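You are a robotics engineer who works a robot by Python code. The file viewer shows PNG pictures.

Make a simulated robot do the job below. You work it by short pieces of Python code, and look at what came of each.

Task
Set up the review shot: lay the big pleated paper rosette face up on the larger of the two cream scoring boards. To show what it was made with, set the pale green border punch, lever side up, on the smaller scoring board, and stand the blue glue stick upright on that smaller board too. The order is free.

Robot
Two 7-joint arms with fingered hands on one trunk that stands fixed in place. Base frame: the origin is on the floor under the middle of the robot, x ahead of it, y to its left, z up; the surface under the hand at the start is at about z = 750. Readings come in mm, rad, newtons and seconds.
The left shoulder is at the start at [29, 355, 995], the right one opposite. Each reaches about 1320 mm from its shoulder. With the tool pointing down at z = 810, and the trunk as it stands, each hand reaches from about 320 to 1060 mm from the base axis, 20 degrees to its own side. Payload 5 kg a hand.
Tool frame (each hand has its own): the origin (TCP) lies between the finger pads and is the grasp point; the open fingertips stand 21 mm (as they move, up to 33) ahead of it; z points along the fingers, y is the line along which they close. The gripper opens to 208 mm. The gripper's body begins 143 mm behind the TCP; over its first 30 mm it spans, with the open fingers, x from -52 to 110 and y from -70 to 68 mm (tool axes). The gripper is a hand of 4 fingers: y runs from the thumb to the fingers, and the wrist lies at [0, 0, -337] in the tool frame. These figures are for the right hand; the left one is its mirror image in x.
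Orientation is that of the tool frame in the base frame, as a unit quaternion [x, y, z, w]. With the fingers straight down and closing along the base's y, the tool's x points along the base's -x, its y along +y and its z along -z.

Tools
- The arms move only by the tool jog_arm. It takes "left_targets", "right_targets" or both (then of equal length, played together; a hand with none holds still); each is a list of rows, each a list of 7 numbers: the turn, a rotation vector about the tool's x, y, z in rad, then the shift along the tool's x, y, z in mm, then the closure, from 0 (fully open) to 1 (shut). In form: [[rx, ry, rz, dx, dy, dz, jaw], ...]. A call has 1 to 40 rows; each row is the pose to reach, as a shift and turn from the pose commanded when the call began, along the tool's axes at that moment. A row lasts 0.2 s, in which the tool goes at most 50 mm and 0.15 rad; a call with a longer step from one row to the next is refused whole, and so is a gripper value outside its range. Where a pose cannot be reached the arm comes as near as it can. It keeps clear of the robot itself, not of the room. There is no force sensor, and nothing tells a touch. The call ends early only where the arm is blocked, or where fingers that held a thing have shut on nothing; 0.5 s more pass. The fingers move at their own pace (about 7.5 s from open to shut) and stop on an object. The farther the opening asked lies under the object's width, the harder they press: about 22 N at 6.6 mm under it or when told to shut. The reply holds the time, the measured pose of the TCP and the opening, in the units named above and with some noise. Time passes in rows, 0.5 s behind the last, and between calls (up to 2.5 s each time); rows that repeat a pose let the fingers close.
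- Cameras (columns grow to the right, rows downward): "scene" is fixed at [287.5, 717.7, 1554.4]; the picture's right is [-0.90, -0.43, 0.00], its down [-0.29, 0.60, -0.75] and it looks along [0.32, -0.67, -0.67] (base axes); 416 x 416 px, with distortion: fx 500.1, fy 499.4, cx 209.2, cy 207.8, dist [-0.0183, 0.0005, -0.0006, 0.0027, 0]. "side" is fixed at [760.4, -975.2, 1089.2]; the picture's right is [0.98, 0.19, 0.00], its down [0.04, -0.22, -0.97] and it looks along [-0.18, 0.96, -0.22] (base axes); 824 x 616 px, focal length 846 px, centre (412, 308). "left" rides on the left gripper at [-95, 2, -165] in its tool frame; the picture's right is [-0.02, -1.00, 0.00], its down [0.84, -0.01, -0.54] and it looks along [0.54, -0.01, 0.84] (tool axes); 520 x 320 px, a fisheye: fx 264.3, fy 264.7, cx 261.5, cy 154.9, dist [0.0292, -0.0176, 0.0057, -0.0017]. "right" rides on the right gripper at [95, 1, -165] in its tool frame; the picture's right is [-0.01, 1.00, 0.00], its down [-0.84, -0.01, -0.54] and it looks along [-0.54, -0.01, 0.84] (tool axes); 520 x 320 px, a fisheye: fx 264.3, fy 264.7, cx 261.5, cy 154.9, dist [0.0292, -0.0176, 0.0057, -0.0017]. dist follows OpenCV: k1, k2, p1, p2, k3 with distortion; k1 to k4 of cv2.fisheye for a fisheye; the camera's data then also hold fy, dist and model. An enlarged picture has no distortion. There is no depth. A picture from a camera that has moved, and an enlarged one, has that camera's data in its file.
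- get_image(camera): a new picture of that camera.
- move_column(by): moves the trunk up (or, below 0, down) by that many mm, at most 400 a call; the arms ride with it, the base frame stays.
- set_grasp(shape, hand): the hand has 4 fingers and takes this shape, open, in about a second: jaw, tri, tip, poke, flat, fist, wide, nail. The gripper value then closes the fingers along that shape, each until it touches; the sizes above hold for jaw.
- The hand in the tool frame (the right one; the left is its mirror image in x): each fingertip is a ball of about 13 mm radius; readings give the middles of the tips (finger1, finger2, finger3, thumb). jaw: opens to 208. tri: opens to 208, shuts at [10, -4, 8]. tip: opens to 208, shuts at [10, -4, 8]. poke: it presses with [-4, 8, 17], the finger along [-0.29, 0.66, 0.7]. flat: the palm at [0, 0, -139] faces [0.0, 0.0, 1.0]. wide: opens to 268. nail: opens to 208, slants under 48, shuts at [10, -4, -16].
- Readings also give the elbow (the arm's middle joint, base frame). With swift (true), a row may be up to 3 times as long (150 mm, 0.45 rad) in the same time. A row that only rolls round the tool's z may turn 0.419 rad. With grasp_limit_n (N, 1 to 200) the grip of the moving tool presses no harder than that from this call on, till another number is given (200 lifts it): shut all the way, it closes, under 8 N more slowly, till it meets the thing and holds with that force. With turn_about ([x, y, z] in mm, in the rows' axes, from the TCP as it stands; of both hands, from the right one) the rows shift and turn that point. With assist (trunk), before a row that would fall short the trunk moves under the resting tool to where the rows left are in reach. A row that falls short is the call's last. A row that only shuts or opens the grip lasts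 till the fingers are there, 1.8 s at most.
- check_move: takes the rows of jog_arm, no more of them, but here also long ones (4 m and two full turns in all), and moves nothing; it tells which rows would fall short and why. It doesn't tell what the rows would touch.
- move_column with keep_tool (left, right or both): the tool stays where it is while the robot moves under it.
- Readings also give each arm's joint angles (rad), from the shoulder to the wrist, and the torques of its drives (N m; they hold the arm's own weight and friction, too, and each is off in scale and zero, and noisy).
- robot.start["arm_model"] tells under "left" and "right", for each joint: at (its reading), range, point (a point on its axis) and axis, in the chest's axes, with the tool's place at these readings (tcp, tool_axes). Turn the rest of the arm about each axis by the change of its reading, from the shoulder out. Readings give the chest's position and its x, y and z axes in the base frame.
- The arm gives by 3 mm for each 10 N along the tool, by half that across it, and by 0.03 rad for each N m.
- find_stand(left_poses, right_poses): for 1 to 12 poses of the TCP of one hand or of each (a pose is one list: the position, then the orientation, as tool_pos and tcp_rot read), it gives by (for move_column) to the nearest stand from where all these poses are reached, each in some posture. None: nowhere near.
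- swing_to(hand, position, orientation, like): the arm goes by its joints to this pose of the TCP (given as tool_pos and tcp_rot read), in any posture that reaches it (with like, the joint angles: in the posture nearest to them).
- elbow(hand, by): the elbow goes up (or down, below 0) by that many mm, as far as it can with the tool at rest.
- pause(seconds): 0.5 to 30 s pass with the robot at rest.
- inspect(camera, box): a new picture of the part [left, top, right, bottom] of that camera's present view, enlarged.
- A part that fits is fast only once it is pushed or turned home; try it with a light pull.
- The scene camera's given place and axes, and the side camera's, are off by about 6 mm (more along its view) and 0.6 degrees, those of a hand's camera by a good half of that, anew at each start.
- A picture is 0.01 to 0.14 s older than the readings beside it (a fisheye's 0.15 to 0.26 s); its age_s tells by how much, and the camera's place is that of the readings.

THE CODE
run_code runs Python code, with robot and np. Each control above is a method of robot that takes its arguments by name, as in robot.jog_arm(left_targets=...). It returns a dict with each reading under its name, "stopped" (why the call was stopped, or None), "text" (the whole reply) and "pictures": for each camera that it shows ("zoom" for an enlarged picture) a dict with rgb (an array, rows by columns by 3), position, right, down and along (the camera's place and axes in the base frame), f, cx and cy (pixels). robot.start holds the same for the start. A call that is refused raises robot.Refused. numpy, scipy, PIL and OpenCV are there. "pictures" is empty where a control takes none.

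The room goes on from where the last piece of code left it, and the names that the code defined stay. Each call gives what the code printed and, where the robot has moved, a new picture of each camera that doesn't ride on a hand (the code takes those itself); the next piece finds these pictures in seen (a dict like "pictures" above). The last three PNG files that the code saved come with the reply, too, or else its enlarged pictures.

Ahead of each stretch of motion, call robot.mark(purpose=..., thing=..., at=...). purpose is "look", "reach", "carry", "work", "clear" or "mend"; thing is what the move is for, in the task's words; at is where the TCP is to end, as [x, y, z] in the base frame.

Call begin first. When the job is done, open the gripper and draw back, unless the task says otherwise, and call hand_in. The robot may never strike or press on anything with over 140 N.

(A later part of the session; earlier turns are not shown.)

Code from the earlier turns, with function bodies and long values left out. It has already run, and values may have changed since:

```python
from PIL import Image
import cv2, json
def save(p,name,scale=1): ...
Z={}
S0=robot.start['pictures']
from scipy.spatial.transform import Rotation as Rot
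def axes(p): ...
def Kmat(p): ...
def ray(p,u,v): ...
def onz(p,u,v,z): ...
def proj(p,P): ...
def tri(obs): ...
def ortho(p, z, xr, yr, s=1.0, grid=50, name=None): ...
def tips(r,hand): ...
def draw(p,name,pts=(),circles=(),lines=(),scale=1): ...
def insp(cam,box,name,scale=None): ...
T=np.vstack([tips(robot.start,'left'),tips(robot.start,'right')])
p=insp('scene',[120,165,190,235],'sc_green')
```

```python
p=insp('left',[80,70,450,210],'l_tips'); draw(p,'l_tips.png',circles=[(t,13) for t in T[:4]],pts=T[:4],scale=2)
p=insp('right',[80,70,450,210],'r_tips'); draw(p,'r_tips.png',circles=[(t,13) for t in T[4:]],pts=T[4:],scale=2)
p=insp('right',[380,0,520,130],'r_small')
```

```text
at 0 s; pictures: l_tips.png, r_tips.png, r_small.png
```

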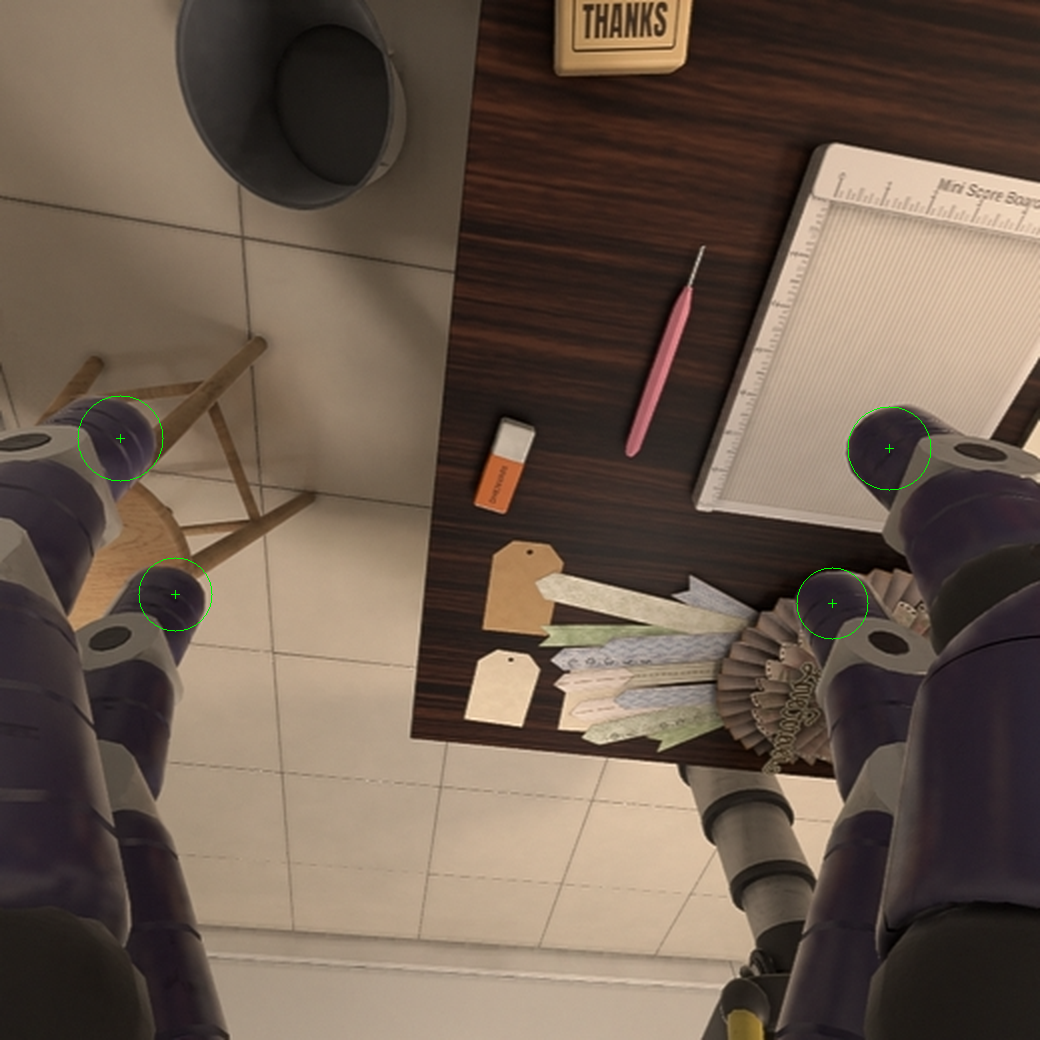

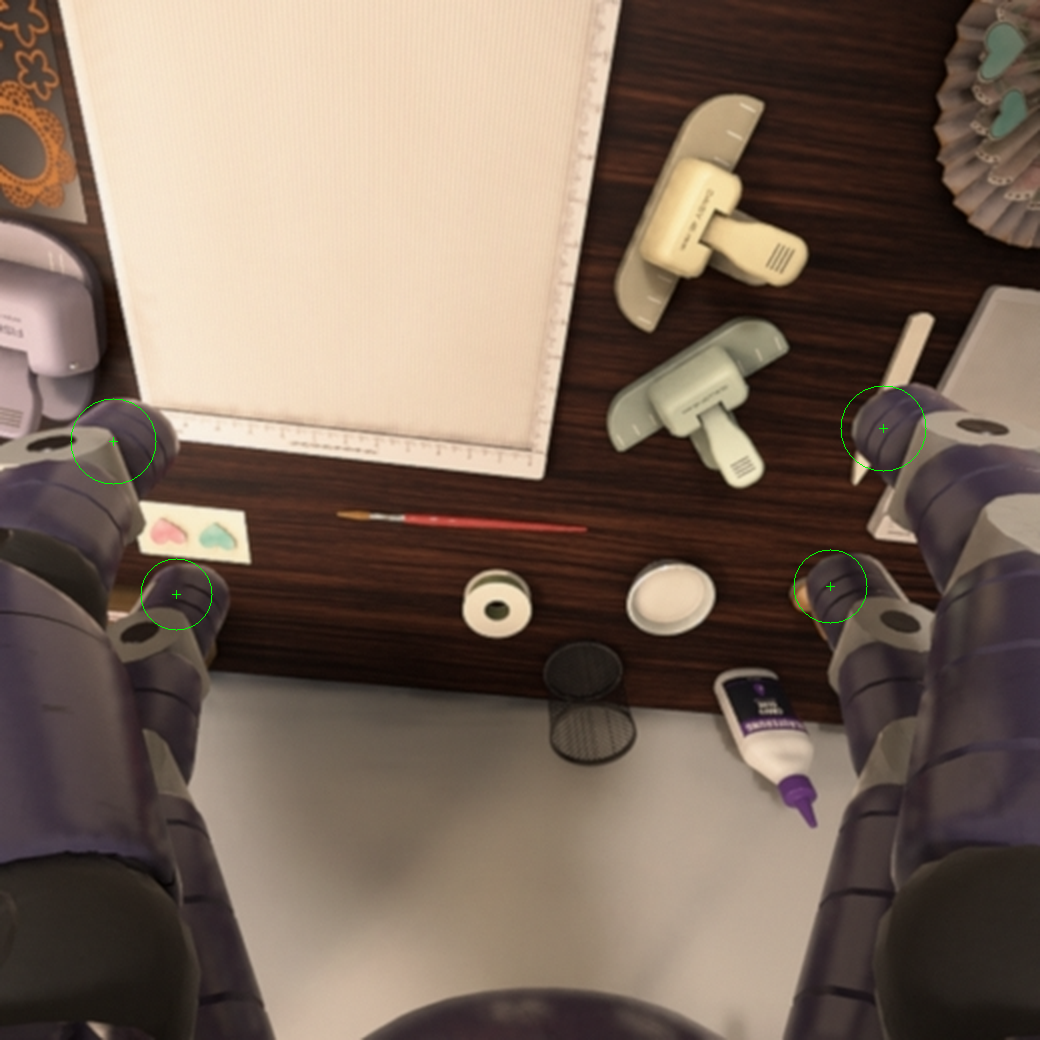

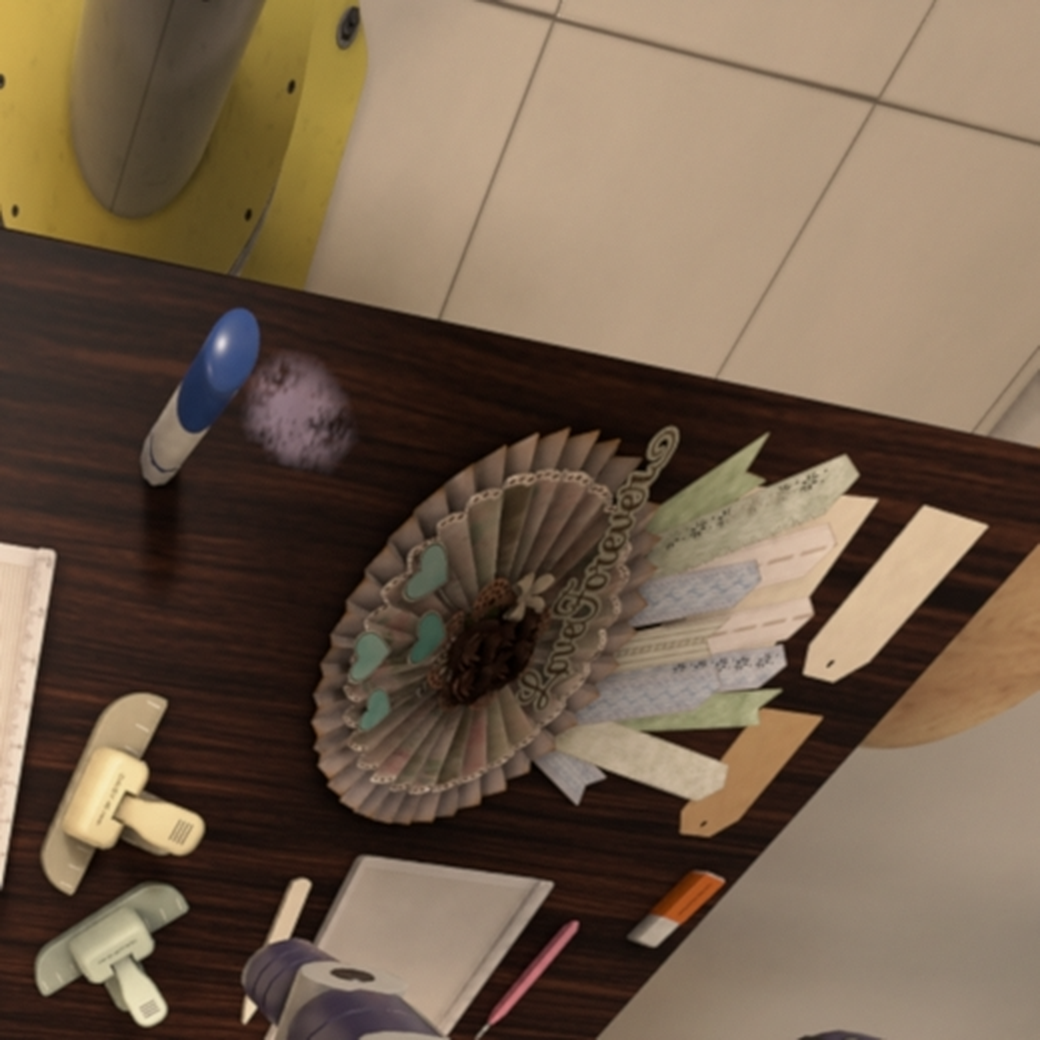

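```python
from scipy.optimize import least_squares
for n,p in Z.items():
    if 'cam' not in p: p['cam']={'sc':'scene','si':'side','l':'left','r':'right'}[n.split('_')[0]]
for k in S0: S0[k]['cam']=k
Z['side0']=S0['side']
def sc(n): return 1 if Z[n]['cam']=='side' or n in('sc_punch','sc_ros') else 2
OBS={
'g_grip':[('si_punch',567,151),('r_punch',470,775),('sc_green',256,178),('r_small',148,1007)],
'y_grip':[('si_ros',669,351),('r_punch',542,368),('sc_big',209,582)],
'bone':[('si_punch',691,255),('sc_small',487,157),('r_punch',688,808),('l_small',493,835)],
'styl':[('si_small',551,235),('sc_small',69,564),('l_tips',703,248)],
'brush':[('r_punch',164,898),('l_small',862,771),('sc_green',155,56),('side0',710,454)],
'brushtip':[('r_tips',337,514),('sc_big',130,279),('side0',731,563)],
'tagw':[('si_ros',505,169),('l_ros',165,534),('r_small',831,663)],
'tagk':[('si_ros',783,188),('l_ros',204,310),('r_small',703,824)],
'rib1':[('si_ros',718,258),('sc_small',609,695),('l_ros',538,358),('r_small',578,804)],
'ribg':[('l_ros',472,727),('r_small',769,433),('sc_ros',283,314)],
'h1':[('sc_ros2',420,131),('si_ros',453,338),('r_small',375,710)],
'h2':[('sc_ros2',533,128),('si_ros',343,351),('r_small',369,657)],
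'h3':[('sc_ros2',513,203),('si_ros',332,306),('r_small',427,637)],
'h4':[('sc_ros2',632,210),('si_ros',213,322),('r_small',426,573)],
'gluetop':[('si_glue',358,66),('sc_glue',437,226),('r_small',237,340)],
'g_tickR':[('si_punch',578,489),('r_punch',228,722)],
'g_tickL':[('r_punch',537,534),('sc_green',533,607),('si_punch',264,317)],
'g_text':[('si_punch',391,259),('r_punch',395,644),('sc_green',528,238)],
'tabcorner':[('si_ros',292,111),('l_tips',411,739)],
'cardpink':[('sc_tips',348,688),('r_tips',168,532)],
'cardgreen':[('sc_tips',287,734),('r_tips',218,537)],
'scroll':[('sc_ros2',655,563),('l_ros',709,764),('r_small',665,440),('si_ros',122,228)],
}
FIX=[('si_tips',487,272,T[6]),('si_tips',141,267,T[7]),('si_tips',510,473,T[2]),('si_tips',683,476,T[3]),('si_tips',635,416,T[0]),
('sc_tips',333,594,T[4]),('sc_tips',138,551,T[5]),('sc_tips',475,219,T[6]),('sc_tips',650,250,T[7]),
('l_tips',108,440,T[0]),('l_tips',165,601,T[1]),('l_tips',838,607,T[2]),('l_tips',895,447,T[3]),
('r_tips',902,426,T[4]),('r_tips',847,590,T[5]),('r_tips',190,598,T[6]),('r_tips',130,442,T[7])]
CAMS=['scene','side','left','right']
COR={c:np.zeros(6) for c in CAMS}
def cor(p,c=None):
    c=COR[p['cam']] if c is None else c
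    A=axes(p); U,_,Vt=np.linalg.svd(A); A=U@Vt
    q=dict(p); A2=Rot.from_rotvec(c[:3]).as_matrix()@A
    q['right'],q['down'],q['along']=A2; q['position']=np.array(p['position'])+A.T@c[3:]; return q
def C(n): return cor(Z[n])
def T3(obs): return tri([(C(n),u/sc(n),v/sc(n)) for n,u,v in obs])
def OZ(n,u,v,z): return onz(C(n),u/sc(n),v/sc(n),z)
FLAT={'tagw':0.5,'tagk':0.5,'tabcorner':0,'cardpink':2,'cardgreen':2}
def bundle(verbose=True):
    names=list(OBS); x0=np.concatenate([np.concatenate([COR[c] for c in CAMS])]+[T3(OBS[n])[0] for n in names]+[[750]])
    def res(x):
        cs={c:x[6*i:6*i+6] for i,c in enumerate(CAMS)}; out=[]; cache={}
        def g(n):
            if n not in cache: cache[n]=cor(Z[n],cs[Z[n]['cam']])
            return cache[n]
        def e(n,u,v,X):
            o,d=ray(g(n),u/sc(n),v/sc(n)); return np.cross(d,X-o)
        for i,nm in enumerate(names):
            X=x[24+3*i:27+3*i]
            for n,u,v in OBS[nm]: out+=list(e(n,u,v,X)/0.8)
            if nm in FLAT: out.append((X[2]-x[-1]-FLAT[nm])/0.7)
        for n,u,v,X in FIX: out+=list(e(n,u,v,X)/1.8)
        for c in CAMS:
            k=1 if c in('scene','side') else .6
            out+=list(cs[c][:3]/(0.008*k))+list(cs[c][3:]/(np.array([5,5,8])*k))
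        out.append((x[-1]-750)/4)
        return np.array(out)
    s=least_squares(res,x0,loss='soft_l1',x_scale=np.array(([.01]*3+[5]*3)*4+[5]*(len(x0)-24)))
    for i,c in enumerate(CAMS): COR[c]=s.x[6*i:6*i+6]; print(c,np.round(np.degrees(COR[c][:3]),2),np.round(COR[c][3:],1))
    print('table',s.x[-1],'cost',s.cost)
    if verbose:
        for n in names: X,e=T3(OBS[n]); print(n,np.round(X,1),e)
        for n,u,v,X in FIX:
            o,d=ray(C(n),u/sc(n),v/sc(n)); print(n,np.round(o+d*((X-o)@d)-X,1))
np.set_printoptions(suppress=True,precision=3,linewidth=160)
bundle()
```

```text
scene [ 0.45 -0.23 -0.21] [ 1.9 -3.  -2.5]
side [0.39 0.13 0.09] [ 1.7 -1.2 -3.5]
left [ 0.03 -0.31 -0.2 ] [-0.1 -1.   3.4]
right [-0.07 -0.01 -0.23] [-5.2 -0.4 -0.1]
table 749.875668504494 cost 16.369591297173663
g_grip [815.  -38.9 821.3] [0.2, 0.7, 0.4, 1.2]
y_grip [676.7 -46.6 821.8] [0.2, 0.7, 0.5]
bone [859.2  91.8 754.5] [0.1, 0.2, 0.3, 0.2]
styl [877.2 341.8 754.3] [0.3, 0.3, 0.5]
brush [ 908.5 -138.6  751. ] [0.4, 0.0, 0.2, 0.2]
brushtip [ 891.3 -363.8  755.5] [0.7, 0.7, 0.0]
tagw [568.6 434.  750.3] [0.3, 0.2, 0.2]
tagk [673.9 425.  750.1] [0.2, 0.1, 0.3]
rib1 [660.3 304.  754.1] [0.1, 0.1, 0.2, 0.2]
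ribg [459.9 291.4 750.4] [0.2, 0.1, 0.2]
h1 [601.8  87.4 783.6] [0.4, 0.3, 0.6]
h2 [572.4  70.8 782.5] [0.9, 0.1, 0.9]
h3 [563.2 103.1 786.3] [0.2, 0.3, 0.3]
h4 [531.3  88.5 783.6] [0.2, 0.7, 0.8]
gluetop [471.7 -82.6 846.6] [0.7, 0.8, 1.3]
g_tickR [ 817.8 -120.   761.4] [0.0, 0.0]
g_tickL [740.2  -8.5 761.5] [0.3, 0.2, 0.3]
g_text [772.2 -68.5 799.3] [0.1, 0.1, 0.1]
tabcorner [469.5 520.6 750. ] [0.3, 0.3]
cardpink [ 913.9 -522.6  752.1] [0.1, 0.1]
cardgreen [ 919.1 -477.7  752.8] [0.7, 0.7]
scroll [476.1 199.9 781.8] [0.6, 0.6, 1.2, 0.4]
si_tips [0.9 0.  0.2]
si_tips [-0.3 -0.  -0.4]
si_tips [-0.4  0.   0. ]
si_tips [0.1 0.  0.4]
si_tips [-0.1 -0.  -0.1]
sc_tips [-0.1  0.3 -0.6]
sc_tips [ 0.8  0.8 -0.6]
sc_tips [ 0.6  0.3 -0. ]
sc_tips [-0.5  0.3 -1.1]
l_tips [ 0.2  0.  -0.1]
l_tips [-0.6  0.4  0.7]
l_tips [-0.1 -1.1  0.9]
l_tips [ 0.6 -0.5  0.1]
r_tips [-0.9  0.3 -0.1]
r_tips [0.8 0.5 0.9]
r_tips [ 0.  -0.3  0.2]
r_tips [-0.9  0.1 -0.4]
at 0 s; pictures: none, as the robot has not moved
```

```python
def circ(P):
    P=np.array(P)[:,:2]; A=np.c_[2*P,np.ones(len(P))]; s=np.linalg.lstsq(A,(P**2).sum(1),rcond=None)[0]
    r=np.sqrt(s[2]+s[0]**2+s[1]**2); return s[:2],r,np.std(np.linalg.norm(P-s[:2],axis=1))
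pk=[(366,107),(305,118),(251,135),(198,163),(160,186),(120,226),(91,262),(66,305),(53,349),(50,397),(469,107),(626,155),(670,185),(736,253),(757,298),(772,340),(777,390)]
for z in (758,762,766,770):
    print(z,'scene peaks',circ([OZ('sc_ros2',u,v,z) for u,v in pk]))
    print(z,'left peaks',circ([OZ('l_ros',u,v,z) for u,v in [(966,345),(925,345),(724,407),(688,434),(654,467),(629,498),(608,530),(597,563),(595,597),(600,627),(611,656)]]))
    print(z,'side peaks',circ([OZ('si_ros',u,v,z) for u,v in [(45,324),(49,308),(67,294),(88,283),(694,295),(714,309),(667,280),(147,397),(193,407),(247,413),(545,410),(484,415)]]))
for z in (750,753,756):
    print(z,'side valleys',circ([OZ('si_ros',u,v,z) for u,v in [(54,376),(72,391),(97,409),(131,422),(173,433),(222,441),(279,450),(336,453),(395,458),(459,455),(519,450),(572,441)]]))
ortho(C('sc_ros2'),765,(450,700),(30,280),3.5,grid=25,name='a.png')
ortho(C('r_small'),765,(450,700),(30,280),3.5,grid=25,name='b.png')
ortho(C('r_punch'),761.5,(690,890),(-160,40),4,grid=25,name='c.png');
print('glue base',OZ('si_glue',369,474,750),OZ('sc_glue',385,601,750))
print('small board',OZ('si_small',46,368,750),OZ('si_small',701,426,750),OZ('sc_small',456,665,750),OZ('sc_small',60,436,750))
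print('small top corner',T3([('si_small',47,347),('sc_small',740,345),('r_punch',953,421)]))
print('small fence corner',T3([('si_small',703,382),('sc_small',357,147),('l_small',509,755)]))
print('big fence corner',T3([('sc_big',44,435),('r_punch',79,799),('side0',657,454)]))
print('big near corner',T3([('sc_big',792,343),('side0',166,579)]))
print('big', OZ('sc_big',560,656,750),OZ('sc_big',327,187,766))
```

```text
758 scene peaks (array([572.555, 152.025]), np.float64(106.00905298684498), np.float64(0.3242401025803498))
758 left peaks (array([572.811, 160.206]), np.float64(101.4865793257704), np.float64(0.396510133094764))
758 side peaks (array([563.251, 189.612]), np.float64(107.24260254761805), np.float64(1.2529699923613369))
762 scene peaks (array([571.122, 154.847]), np.float64(105.47921434103158), np.float64(0.32261953403426347))
762 left peaks (array([576.392, 163.387]), np.float64(100.38900755829341), np.float64(0.39222189783749406))
762 side peaks (array([565.645, 175.594]), np.float64(105.95506382436164), np.float64(1.2379270211331543))
766 scene peaks (array([569.689, 157.67 ]), np.float64(104.94937569521575), np.float64(0.3209989654882096))
766 left peaks (array([579.973, 166.569]), np.float64(99.29143579081658), np.float64(0.3879336625802469))
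766 side peaks (array([568.039, 161.576]), np.float64(104.66752510111576), np.float64(1.2228840499046745))
770 scene peaks (array([568.256, 160.492]), np.float64(104.4195370494039), np.float64(0.31937839694211884))
770 left peaks (array([583.555, 169.75 ]), np.float64(98.19386402334027), np.float64(0.38364542732299595))
770 side peaks (array([570.433, 147.558]), np.float64(103.37998637787625), np.float64(1.2078410786758929))
750 side valleys (array([566.737, 181.449]), np.float64(106.40557262436764), np.float64(0.9270259710461143))
753 side valleys (array([568.46 , 171.254]), np.float64(105.46992208747268), np.float64(0.9188744022140345))
756 side valleys (array([570.183, 161.059]), np.float64(104.53427154675265), np.float64(0.9107228334215197))
glue base [471.891 -82.02  750.   ] [472.326 -83.145 750.   ]
small board [700.451 146.446 750.   ] [908.266 123.156 750.   ] [720.393 314.942 750.   ] [926.407 292.749 750.   ]
small top corner (array([700.417, 140.07 , 757.592]), [1.6, 1.0, 1.9])
small fence corner (array([907.236, 119.559, 765.254]), [0.4, 0.7, 0.7])
big fence corner (array([ 851.925, -182.302,  765.063]), [0.5, 0.5, 0.4])
big near corner (array([ 483.31 , -470.011,  758.308]), [0.7, 0.7])
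big [ 518.624 -146.325  750.   ] [ 814.471 -505.706  766.   ]
at 0 s; pictures: a.png, b.png, c.png
```

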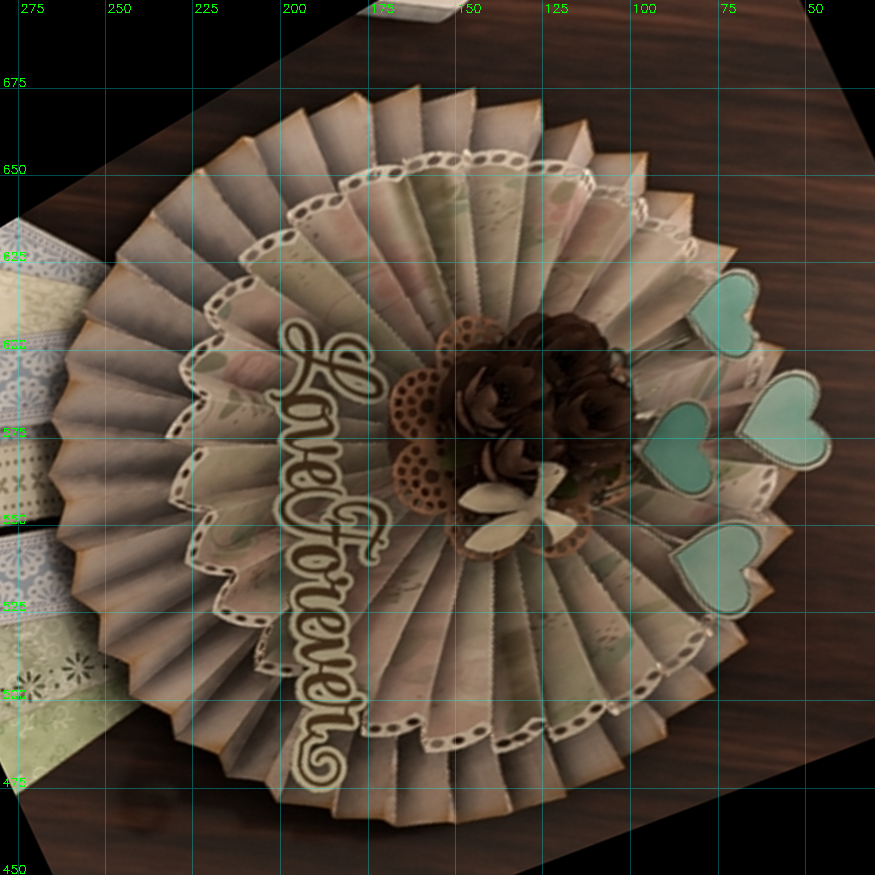

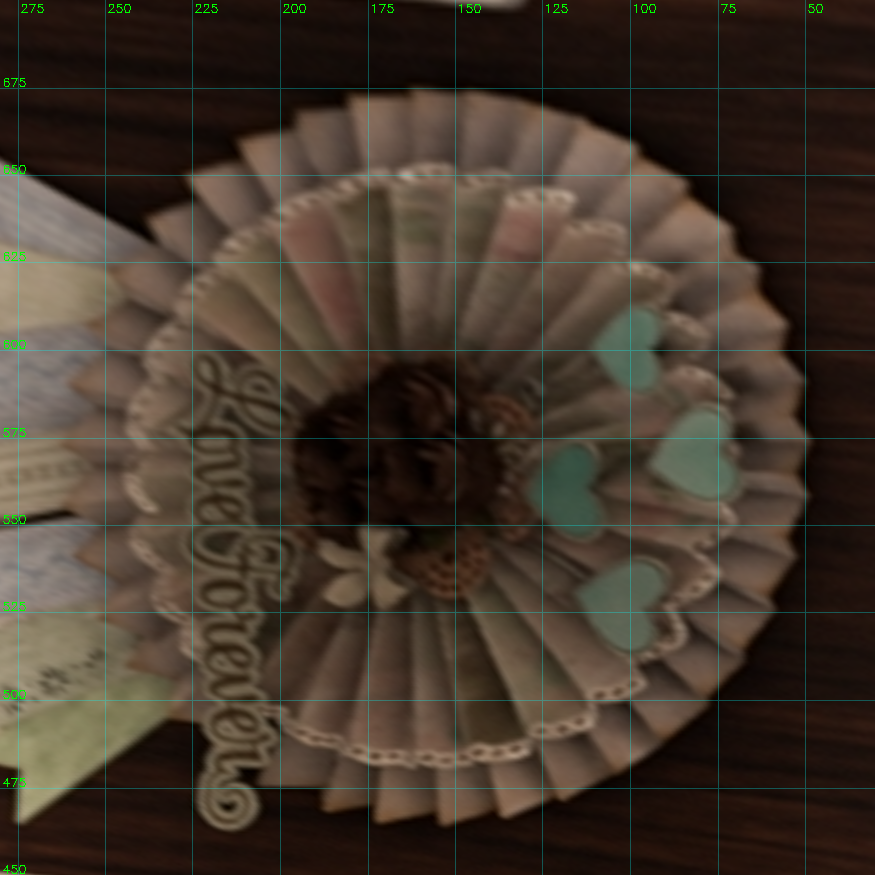

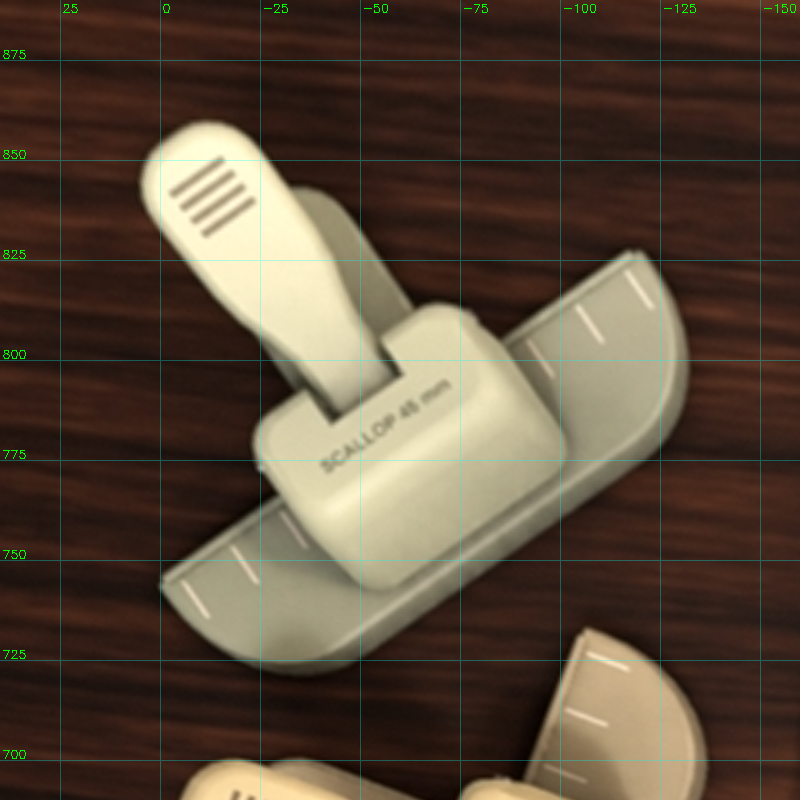

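```python
insp('side',[440,0,720,210],'si_hand')
# punch frame: a along wings, b toward the lever
tR=T3(OBS['g_tickR'])[0]; tL=T3(OBS['g_tickL'])[0]
pa=(tL-tR); pa[2]=0; pa/=np.linalg.norm(pa); pb=np.array([pa[1],-pa[0],0]); P0=(tL+tR)/2; P0[2]=750
print(P0,pa,pb,np.degrees(np.arctan2(pb[1],pb[0])))
def pl(X): return np.round([(X-P0)@pa,(X-P0)@pb,X[2]-750],1)
def PW(a,b,z): return P0+a*pa+b*pb+np.array([0,0,z])
def onplane(n,u,v,X0,nrm):
    o,d=ray(C(n),u/sc(n),v/sc(n)); return o+d*((X0-o)@nrm)/(d@nrm)
print('grip',pl(T3(OBS['g_grip'])[0]),'text',pl(T3(OBS['g_text'])[0]))
print('pinR',pl(T3([('si_punch',510,334),('r_punch',329,709)])[0]),'pinL',pl(T3([('sc_green',476,389),('r_punch',479,620)])[0]))
print('tail',pl(OZ('sc_green',128,430,758)),'wing corner',pl(OZ('sc_green',491,677,750)),pl(OZ('si_punch',622,540,750)),'front',pl(OZ('si_punch',320,472,750)))
print('body low front',pl(OZ('si_punch',270,371,764)),pl(OZ('si_punch',390,438,764)),pl(OZ('si_punch',517,421,764)),pl(OZ('sc_green',636,453,764)),pl(OZ('sc_green',465,476,764)))
box=[[PW(a,b,z) for a,b in [(-30,-24),(30,-24),(30,14),(-30,14),(-30,-24)]] for z in (14,49)]
draw(C('si_punch'),'a.png',lines=box); draw(C('sc_green'),'b.png',lines=box,scale=2)
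RC=np.array([569.5,158.0])
rib=np.array([OZ('l_ros',u,v,753)[:2] for u,v in [(538,358),(500,401),(256,352),(216,375),(224,464),(223,506),(248,535),(255,586),(288,646),(314,694),(349,711),(472,727)]])
for q in rib: d=q-RC; print(np.round(q),round(np.hypot(*d)),round(np.degrees(np.arctan2(d[1],d[0]))))
```

```text
[779.021 -64.247 750.   ] [-0.571  0.821  0.   ] [0.821 0.571 0.   ] 34.81832618190652
grip [ 0.2 44.  71.3] text [ 0.4 -8.  49.3]
pinR [-30.8   6.4  37.6] pinL [31.8  6.3 38.1]
tail [-2.1 76.   8. ] wing corner [74.5  9.8  0. ] [-75.6   7.8   0. ] front [ -9.4 -33.3   0. ]
body low front [ 25.4 -26.   14. ] [-27.3 -25.5  14. ] [-30.1  10.1  14. ] [ 29.1 -24.8  14. ] [30.2  9.8 14. ]
[660. 304.] 171 58
[640. 314.] 171 66
[659. 406.] 263 70
[648. 419.] 273 73
[607. 413.] 258 82
[586. 412.] 255 86
[572. 401.] 243 89
[545. 396.] 240 96
[511. 379.] 229 105
[482. 365.] 225 113
[471. 348.] 214 117
[463. 292.] 172 129
at 0 s; pictures: si_hand.png, a.png, b.png
```

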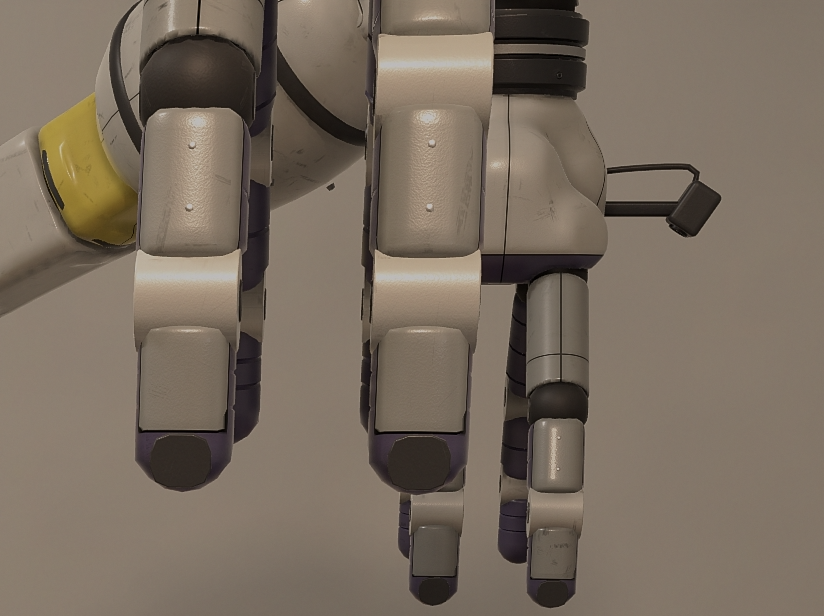

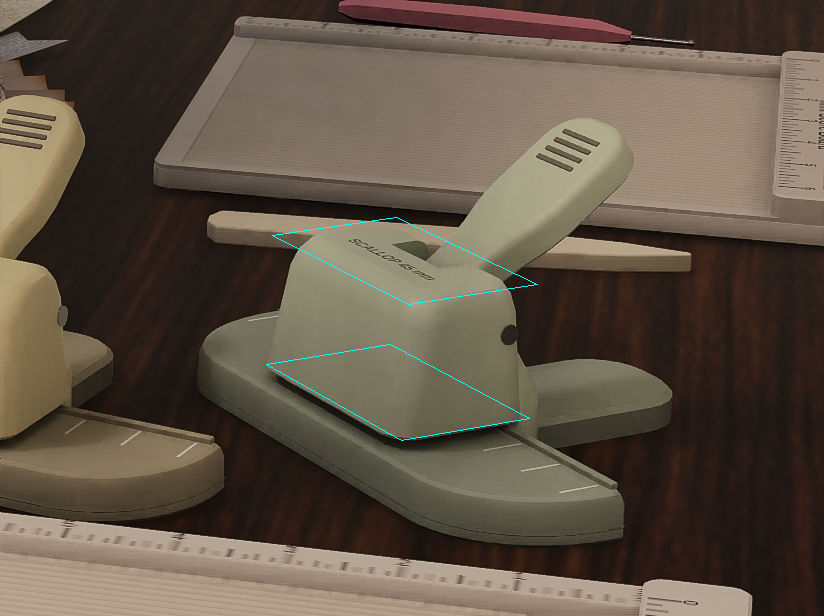

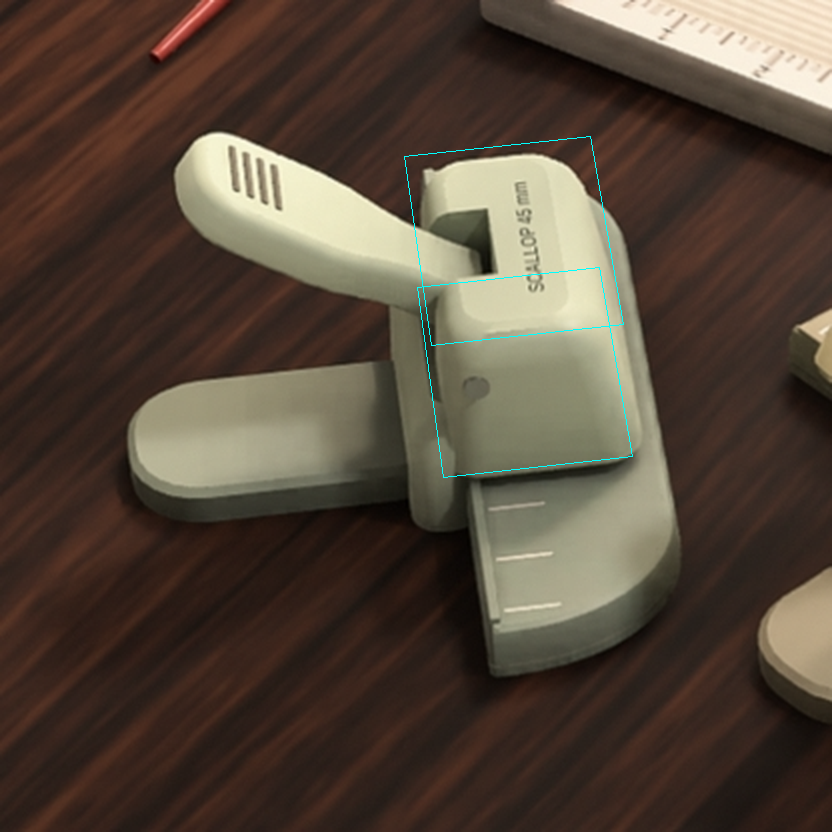

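```python
R0=Rot.from_quat([0,1,0,0])
def RY(deg): return Rot.from_euler('z',deg,degrees=True)*R0
def yaw_of(q):
    m=(Rot.from_quat(q)*R0.inv()).as_euler('zyx',degrees=True); return m
def tipz(w): y=w/2+13; return 20-(118.7-np.sqrt(118.7**2-(y-65)**2))
CMD={'left':[np.array(robot.start['left_tool_pos'],float),1.53,0.0],'right':[np.array(robot.start['right_tool_pos'],float),1.52,0.0]}
def rounded(W,rad):
    W=[np.array(w,float) for w in W]; out=[W[0]]
    for i in range(1,len(W)-1):
        a,b,c=W[i-1],W[i],W[i+1]; l1=np.linalg.norm(a-b); l2=np.linalg.norm(c-b)
        r=rad[i-1] if np.ndim(rad) else rad
        p=b+(a-b)/l1*min(r,l1*(0.9 if i==1 else .5)); q=b+(c-b)/l2*min(r,l2*(0.9 if i==len(W)-2 else .5))
        for t in np.linspace(0,1,25): out.append((1-t)**2*p+2*t*(1-t)*b+t*t*q)
    out.append(W[-1]); out=np.array(out); s=np.r_[0,np.cumsum(np.linalg.norm(np.diff(out,axis=0),axis=1))]
    return out,s
def ease(n,a=.3,b=.3):
    t=(np.arange(n)+.5)/n; v=np.minimum(1,np.minimum(t/a,(1-t)/b)); return np.cumsum(v)/v.sum()
def plan(hand,W,yaw,jaw,n,rad=60,yspan=(0,1),jspan=(0,1),a=.3,b=.3,frm=None):
    p0,y0,j0=frm or CMD[hand]; pts,s=rounded([p0]+list(W),rad); e=ease(n,a,b); out=[]
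    E=np.r_[0,ease(50,.2,.2)]
    for i,f in enumerate(e):
        t=(i+1)/n
        P=np.array([np.interp(f*s[-1],s,pts[:,k]) for k in range(3)])
        fy=np.interp(np.clip((t-yspan[0])/(yspan[1]-yspan[0]),0,1),np.linspace(0,1,51),E)
        fj=np.clip((t-jspan[0])/(jspan[1]-jspan[0]),0,1)
        out.append([P,y0+(yaw-y0)*fy,j0+(jaw-j0)*fj])
    return out
def rows(hand,pl_):
    p0,y0,_=CMD[hand]; R=RY(y0)
    return [[0.,0.,float(-np.radians(y-y0))]+[float(x) for x in R.inv().apply(P-p0)]+[float(j)] for P,y,j in pl_]
def steps(hand,pl_):
    r=np.vstack([np.zeros(7),rows(hand,pl_)]); d=np.diff(r,axis=0)
    return round(np.linalg.norm(d[:,3:6],axis=1).max(),1),round(np.abs(d[:,2]).max(),3)
def show(r,hand):
    print('t',r['clock'],'stopped',r['stopped'],'pos',r[hand+'_tool_pos'],'ypr',yaw_of(r[hand+'_tcp_rot']),'w',r[hand+'_grip_width'])
    print(' tips',r[hand+'_fingertips'],'\n q',r[hand+'_joint angles'],'tau',r[hand+'_joint torques'],'elbow',r[hand+'_elbow'],'chest',r.get('chest position'))
def go(hand,pl_,**kw):
    global last
    last=robot.jog_arm(**{hand+'_targets':rows(hand,pl_)},**kw); CMD[hand]=list(pl_[-1]); show(last,hand); print(' cmd',CMD[hand]); return last
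# board frames
ang=np.radians(-6.2); bu=np.array([np.cos(ang),np.sin(ang),0]); bv=np.array([-np.sin(ang),np.cos(ang),0])
SO=np.array([700.4,141.0,750]); 
def SB(u,v,z=8): return SO+u*bu+v*bv+np.array([0,0,z])
BO=np.array([482.5,-470.0,750])
def BB(u,v,z=8): return BO+u*bu+v*bv+np.array([0,0,z])
L=[[SB(0,0),SB(181,0),SB(181,165),SB(0,165),SB(0,0)],[BB(0,0),BB(309,0),BB(309,315),BB(0,315),BB(0,0)]]
draw(C('sc_small'),'a.png',lines=L,scale=2); draw(C('sc_big'),'b.png',lines=L,scale=2); draw(C('si_small'),'c.png',lines=L)
up=np.array([0,0,1.])
Gp=PW(0.3,-2+29,31.5+tipz(60)); Pp=SB(48-2+29,80,8+31.5+tipz(60))
print(Gp,Pp)
def pose(P,y): return [float(x) for x in P]+[float(x) for x in RY(y).as_quat()]
seq=[[Gp+80*up,34.8,.57],[Gp,34.8,.57],[Gp+90*up,34.8,.75],[Pp+60*up,-6.2,.75],[Pp,-6.2,.75],[Pp+100*up,-6.2,.57],[np.array([569.5,158,860]),-55,0],[np.array([569.5,158,773]),-55,0],[np.array([569.5,158,910]),-55,0],[np.array([630,-70,910]),12,0],[np.array([690,-295,900]),80,0],[np.array([690,-295,781]),80,0],[np.array([690,-330,950]),80,0]]
print(robot.check_move(right_targets=rows('right',seq))['text'])
print(robot.find_stand(right_poses=[pose(P,y) for P,y,j in seq[:12]])['text'])
```

```text
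[801.016 -48.584 799.443] [783.601 212.432 807.443]
right hand would fall short: row 4, 5, 6, 7 (row 4: the arm would meet the robot's body; short by 42.0 mm and 0.122 rad; another posture of the arm reaches the last pose; with assist the robot looks for a place from which the rows are in reach)
right fingertips at the last pose, as now bent (base frame): [[571.0, -338.0, 941.0], [582.0, -281.0, 941.0], [810.0, -321.0, 941.0], [801.0, -378.0, 942.0]]
by: None
at 0 s; pictures: scene, side, a.png, b.png, c.png
```

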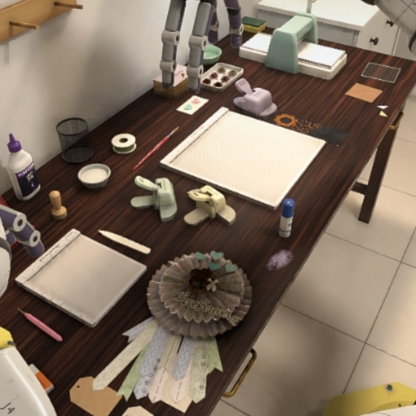

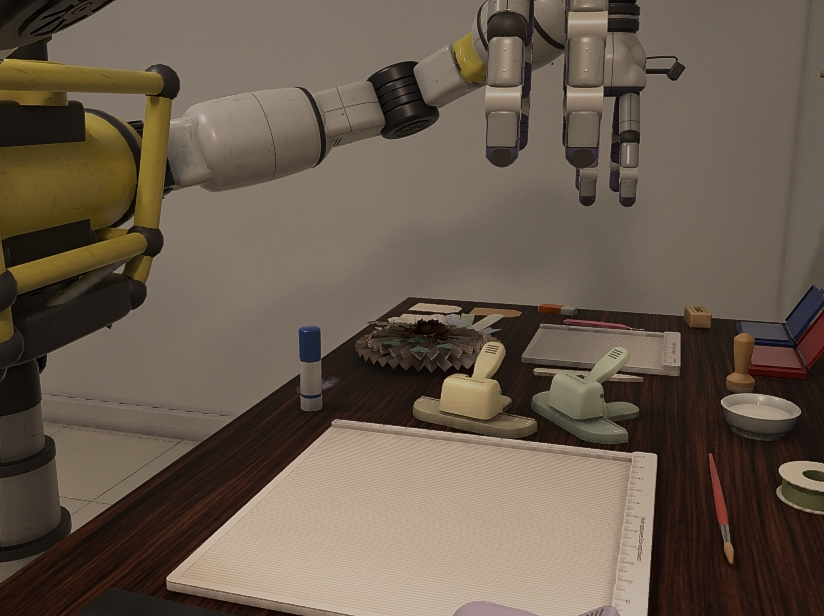

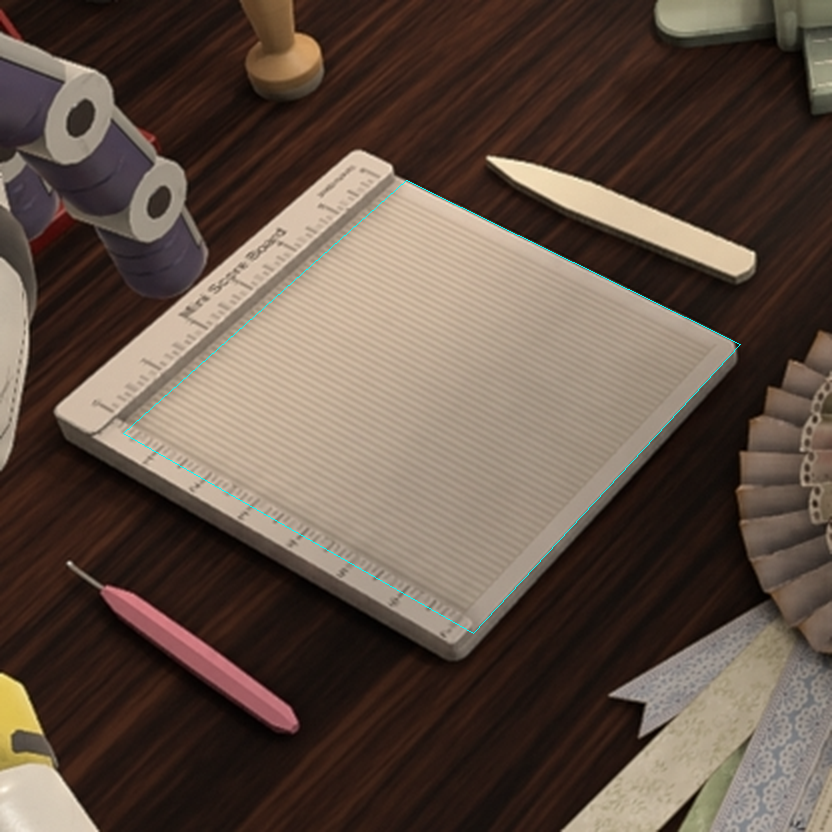

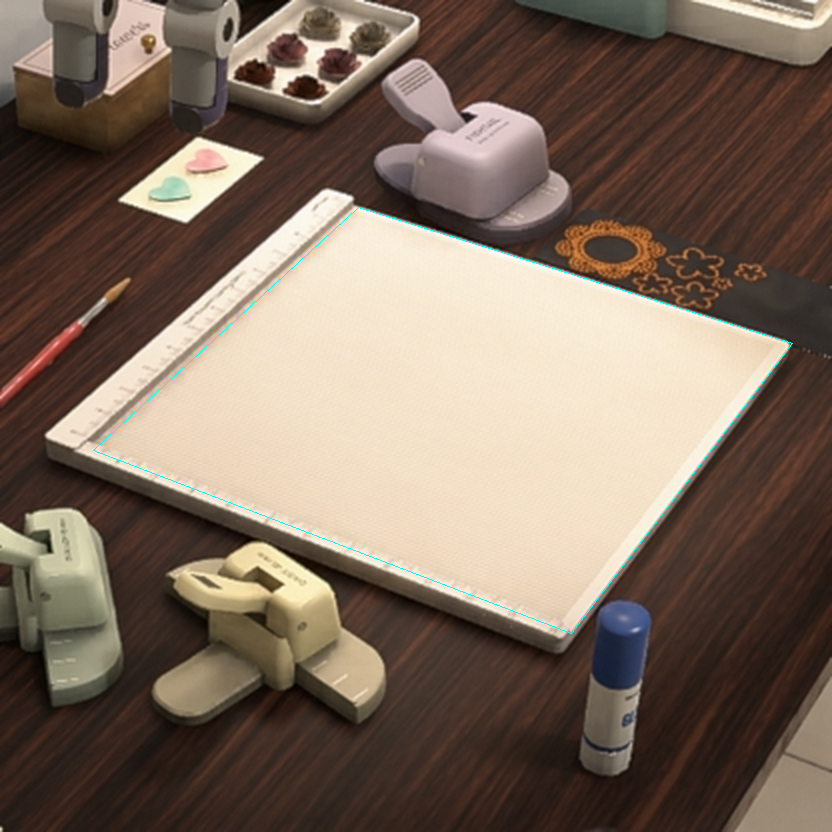

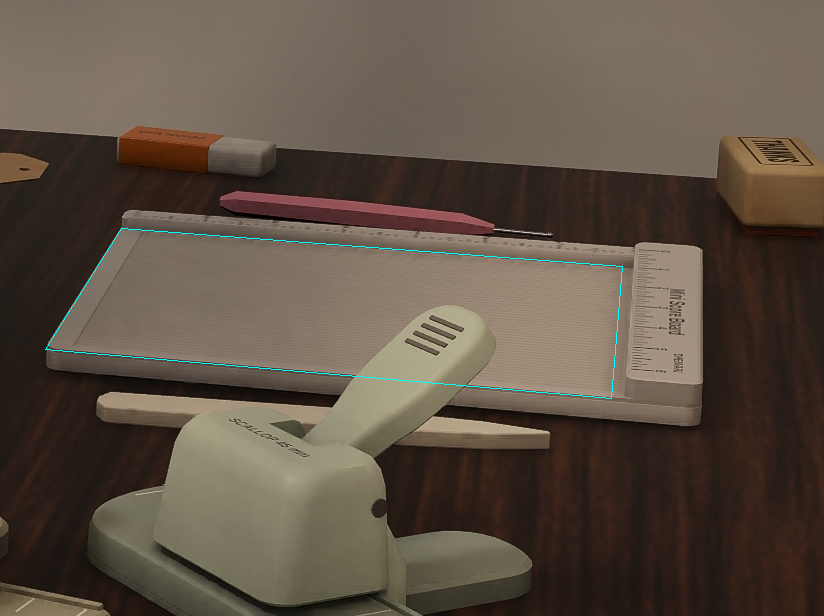

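```python
def chk(hand,seq): 
    t=robot.check_move(**{hand+'_targets':rows(hand,seq)})['text']; print('  ',t.split('\n')[0])
def fs(hand,lst): return robot.find_stand(**{hand+'_poses':[pose(P,y) for P,y in lst]})['text']
A=np.array
for nm,P,y in [('punch',Gp,34.8),('small',Pp,-6),('ros',A([569.5,158,773]),-55),('ros hi',A([569.5,158,910]),-55),('big',A([690,-295,781]),80),('big hi',A([690,-295,900]),80),('glue',A([472,-82,815]),-50),('glue hi',A([472,-82,930]),-50)]:
    print(nm,'R',fs('right',[(P,y)]),'L',fs('left',[(P,y)]))
print('right rosette')
chk('right',[[A([569.5,158,880]),-55,0],[A([569.5,158,773]),-55,0],[A([569.5,158,910]),-55,0],[A([630,-70,910]),12,0],[A([690,-295,900]),80,0],[A([690,-295,781]),80,0],[A([690,-330,950]),80,0]])
print('left punch, finger pair')
chk('left',[[Gp+100*up,34.8,.57],[Gp,34.8,.57],[Gp+90*up,34.8,.75],[Pp+60*up,-6.2,.75],[Pp,-6.2,.75]])
print('left punch, thumb pair')
chk('left',[[Pp+130*up,-70,.3],[Gp+100*up,-145.2,.57],[Gp,-145.2,.57],[Gp+90*up,-145.2,.75],[Pp+60*up,-96.2,.75],[Pp,-96.2,.75]])
```

```text
punch R by: 0.0 L by: 0.0
small R by: None L by: 0.0
ros R by: 0.0 L by: 0.0
ros hi R by: 0.0 L by: 0.0
big R by: 0.0 L by: None
big hi R by: 0.0 L by: None
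glue R by: 0.0 L by: 0.0
glue hi R by: 0.0 L by: 0.0
right rosette
   every row is in reach
left punch, finger pair
   every row is in reach
left punch, thumb pair
   left hand would fall short: row 2, 3, 4 (row 2: joint 7 at its end (1 is at the shoulder); short by 18.0 mm and 0.087 rad; another posture of the arm reaches the last pose; with assist the robot looks for a place from which the rows are in reach)
at 0 s; pictures: scene, side
```

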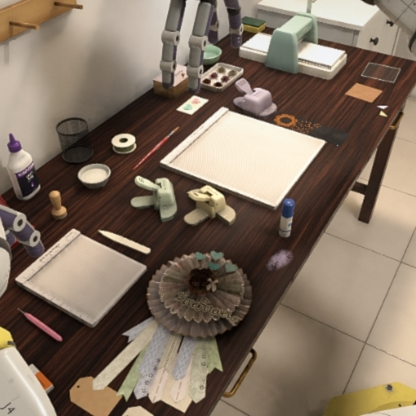

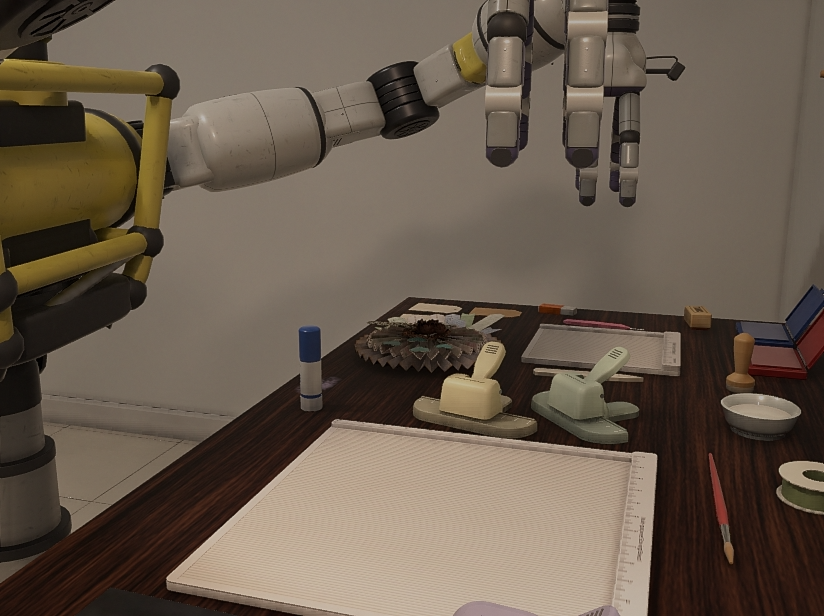

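```python
def tipsW(Pxy,ztcp,yaw,w):
    y=w/2+13; return A([Pxy[0],Pxy[1],ztcp])+RY(yaw).apply([[29,y,tipz(w)],[-29,y,tipz(w)],[-29,-y,tipz(w)],[29,-y,tipz(w)]])
def boxd(P,O,lo,hi):
    q=np.stack([(P-O)@bu,(P-O)@bv,P[:,2]-750],1); return np.linalg.norm(np.maximum(0,np.maximum(A(lo)-q,q-A(hi))),axis=1).min()-13
def segd(P,a,b):
    a=A(a,float);b=A(b,float);t=np.clip((P-a)@(b-a)/((b-a)@(b-a)),0,1); return np.linalg.norm(P-(a+t[:,None]*(b-a)),axis=1).min()-13
zt=764.5+tipz(203); print(zt)
ws=np.linspace(201,268,20)
for phi in range(-35,46,5):
    P=np.vstack([tipsW(RC,zt,phi-90,w) for w in ws])
    best=None
    for rho in range(40,160,5):
        rr=(Rot.from_euler('z',rho,degrees=True).apply(np.c_[rib-RC,np.zeros(len(rib))]))
        ru=rr@bu; rv=rr@bv
        Q=np.vstack([tipsW([0,0],zt+8,phi-90+rho,w) for w in ws[:12]])
        for uc in range(150,201,5):
            for vc in range(120,201,5):
                if (rv+vc).max()>305: continue
                oh=max(-(ru+uc).min(),-(rv+vc).min())
                if best and oh>=best[0]: continue
                c=BB(uc,vc); QQ=Q+[c[0],c[1],0]
                if min(boxd(QQ,BO,[312,0,0],[336,325,15.5]),boxd(QQ,BO,[0,311,0],[336,325,12.5]))<3: continue
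                best=(round(oh,1),rho,uc,vc)
    print(phi,'board %.1f'%boxd(P,SO,[0,0,0],[208,175,8]),'ribbons %.1f %.1f'%(segd(P,[625,247,755],[660,304,755]),segd(P,[497,237,754],[460,291,752])),'folder %.1f'%(segd(P,[722,104,756],[800,102,756])),best)
```

```text
773.686236378882
-35 board 19.9 ribbons 119.2 -2.4 folder 19.3 (np.float64(37.5), 130, 200, 175)
-30 board 10.6 ribbons 120.9 -0.1 folder 18.0 (np.float64(37.5), 130, 200, 175)
-25 board 2.4 ribbons 113.0 7.4 folder 21.9 (np.float64(36.5), 135, 190, 180)
-20 board -0.8 ribbons 105.0 16.1 folder 29.8 (np.float64(33.0), 150, 150, 195)
-15 board -0.6 ribbons 96.8 25.0 folder 23.2 (np.float64(28.0), 60, 200, 120)
-10 board 0.0 ribbons 88.3 34.1 folder 18.3 (np.float64(23.9), 145, 185, 200)
-5 board 1.2 ribbons 79.7 43.3 folder 18.6 (np.float64(23.9), 145, 180, 200)
0 board 2.9 ribbons 70.9 52.4 folder 23.7 (np.float64(23.9), 145, 175, 200)
5 board -0.6 ribbons 62.1 61.6 folder 31.9 (np.float64(23.9), 145, 175, 200)
10 board -0.7 ribbons 53.1 70.6 folder 41.5 (np.float64(27.3), 145, 170, 200)
15 board -0.2 ribbons 44.1 79.5 folder 51.7 (np.float64(27.3), 145, 170, 200)
20 board 0.9 ribbons 35.0 88.2 folder 61.9 (np.float64(27.3), 145, 170, 200)
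25 board 2.6 ribbons 25.7 96.8 folder 71.8 (np.float64(23.9), 145, 175, 200)
30 board 5.0 ribbons 16.3 105.2 folder 81.7 (np.float64(23.9), 145, 175, 200)
35 board 8.3 ribbons 7.0 113.3 folder 91.9 (np.float64(27.3), 145, 170, 200)
40 board 12.5 ribbons -1.1 121.3 folder 102.0 (np.float64(27.3), 145, 170, 200)
45 board 17.9 ribbons -3.6 121.4 folder 112.2 (np.float64(27.3), 145, 170, 200)
at 0 s; pictures: none, as the robot has not moved
```

```python
Gr=A([569.5,158.0,773.7])
robot.mark(purpose='reach',thing='big pleated paper rosette',at=Gr.tolist())
r=robot.set_grasp(shape='wide',hand='right'); show(r,'right')
pl1=plan('right',[Gr+150*up,Gr+55*up],-55,0.10,20,rad=85,yspan=(0,.85))
print(steps('right',pl1)); t=robot.check_move(right_targets=rows('right',pl1))['text']; print(t)
if t.startswith('every'):
    go('right',pl1)
    p=insp('right',[80,20,450,300],'r_pre')
    th=np.linspace(0,2*np.pi,73)
    def ring(c,r,z): return np.c_[c[0]+r*np.cos(th),c[1]+r*np.sin(th),np.full(73,z)]
    draw(C('r_pre'),'r_pre.png',lines=[ring(RC,105,766.5)],circles=[(t,13) for t in tips(last,'right')],scale=2)
```

```text
t 0.9 stopped None pos [733.4, -211.2, 1068.1] ypr [ 1.49  0.   -0.  ] w 264.0
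 tips [[29.9, 148.2, -11.6], [-28.5, 148.5, -10.7], [-28.8, -147.8, -10.9], [28.8, -148.0, -13.2]] 
 q [2.025, 0.431, -1.384, 1.29, 1.862, -2.011, -0.637] tau [52.98, -5.3, 12.67, -4.38, 0.24, -0.45, -0.09] elbow [465.3, -533.8, 1193.4] chest [10.9, -0.5, 994.7]
(np.float64(36.0), np.float64(0.073))
every row is in reach
right fingertips at the last pose, as now bent (base frame): [[675.0, 267.0, 840.0], [708.0, 220.0, 840.0], [466.0, 50.0, 840.0], [432.0, 97.0, 843.0]]
t 5.4 stopped None pos [569.5, 157.1, 829.3] ypr [-54.924   0.     -0.   ] w 243.0
 tips [[28.6, 127.6, -0.7], [-28.8, 128.8, -0.9], [-28.6, -128.1, -0.7], [28.2, -128.0, -0.4]] 
 q [2.094, -0.031, -1.775, 1.513, 2.075, -1.405, 0.84] tau [48.23, 16.58, 13.41, -10.87, -0.06, -0.21, 0.01] elbow [482.1, -302.2, 1223.2] chest [10.9, -0.6, 994.8]
 cmd [array([569.5, 158. , 828.7]), np.float64(-55.000000000000014), np.float64(0.1)]
at 5 s; pictures: scene, side, r_pre.png
```

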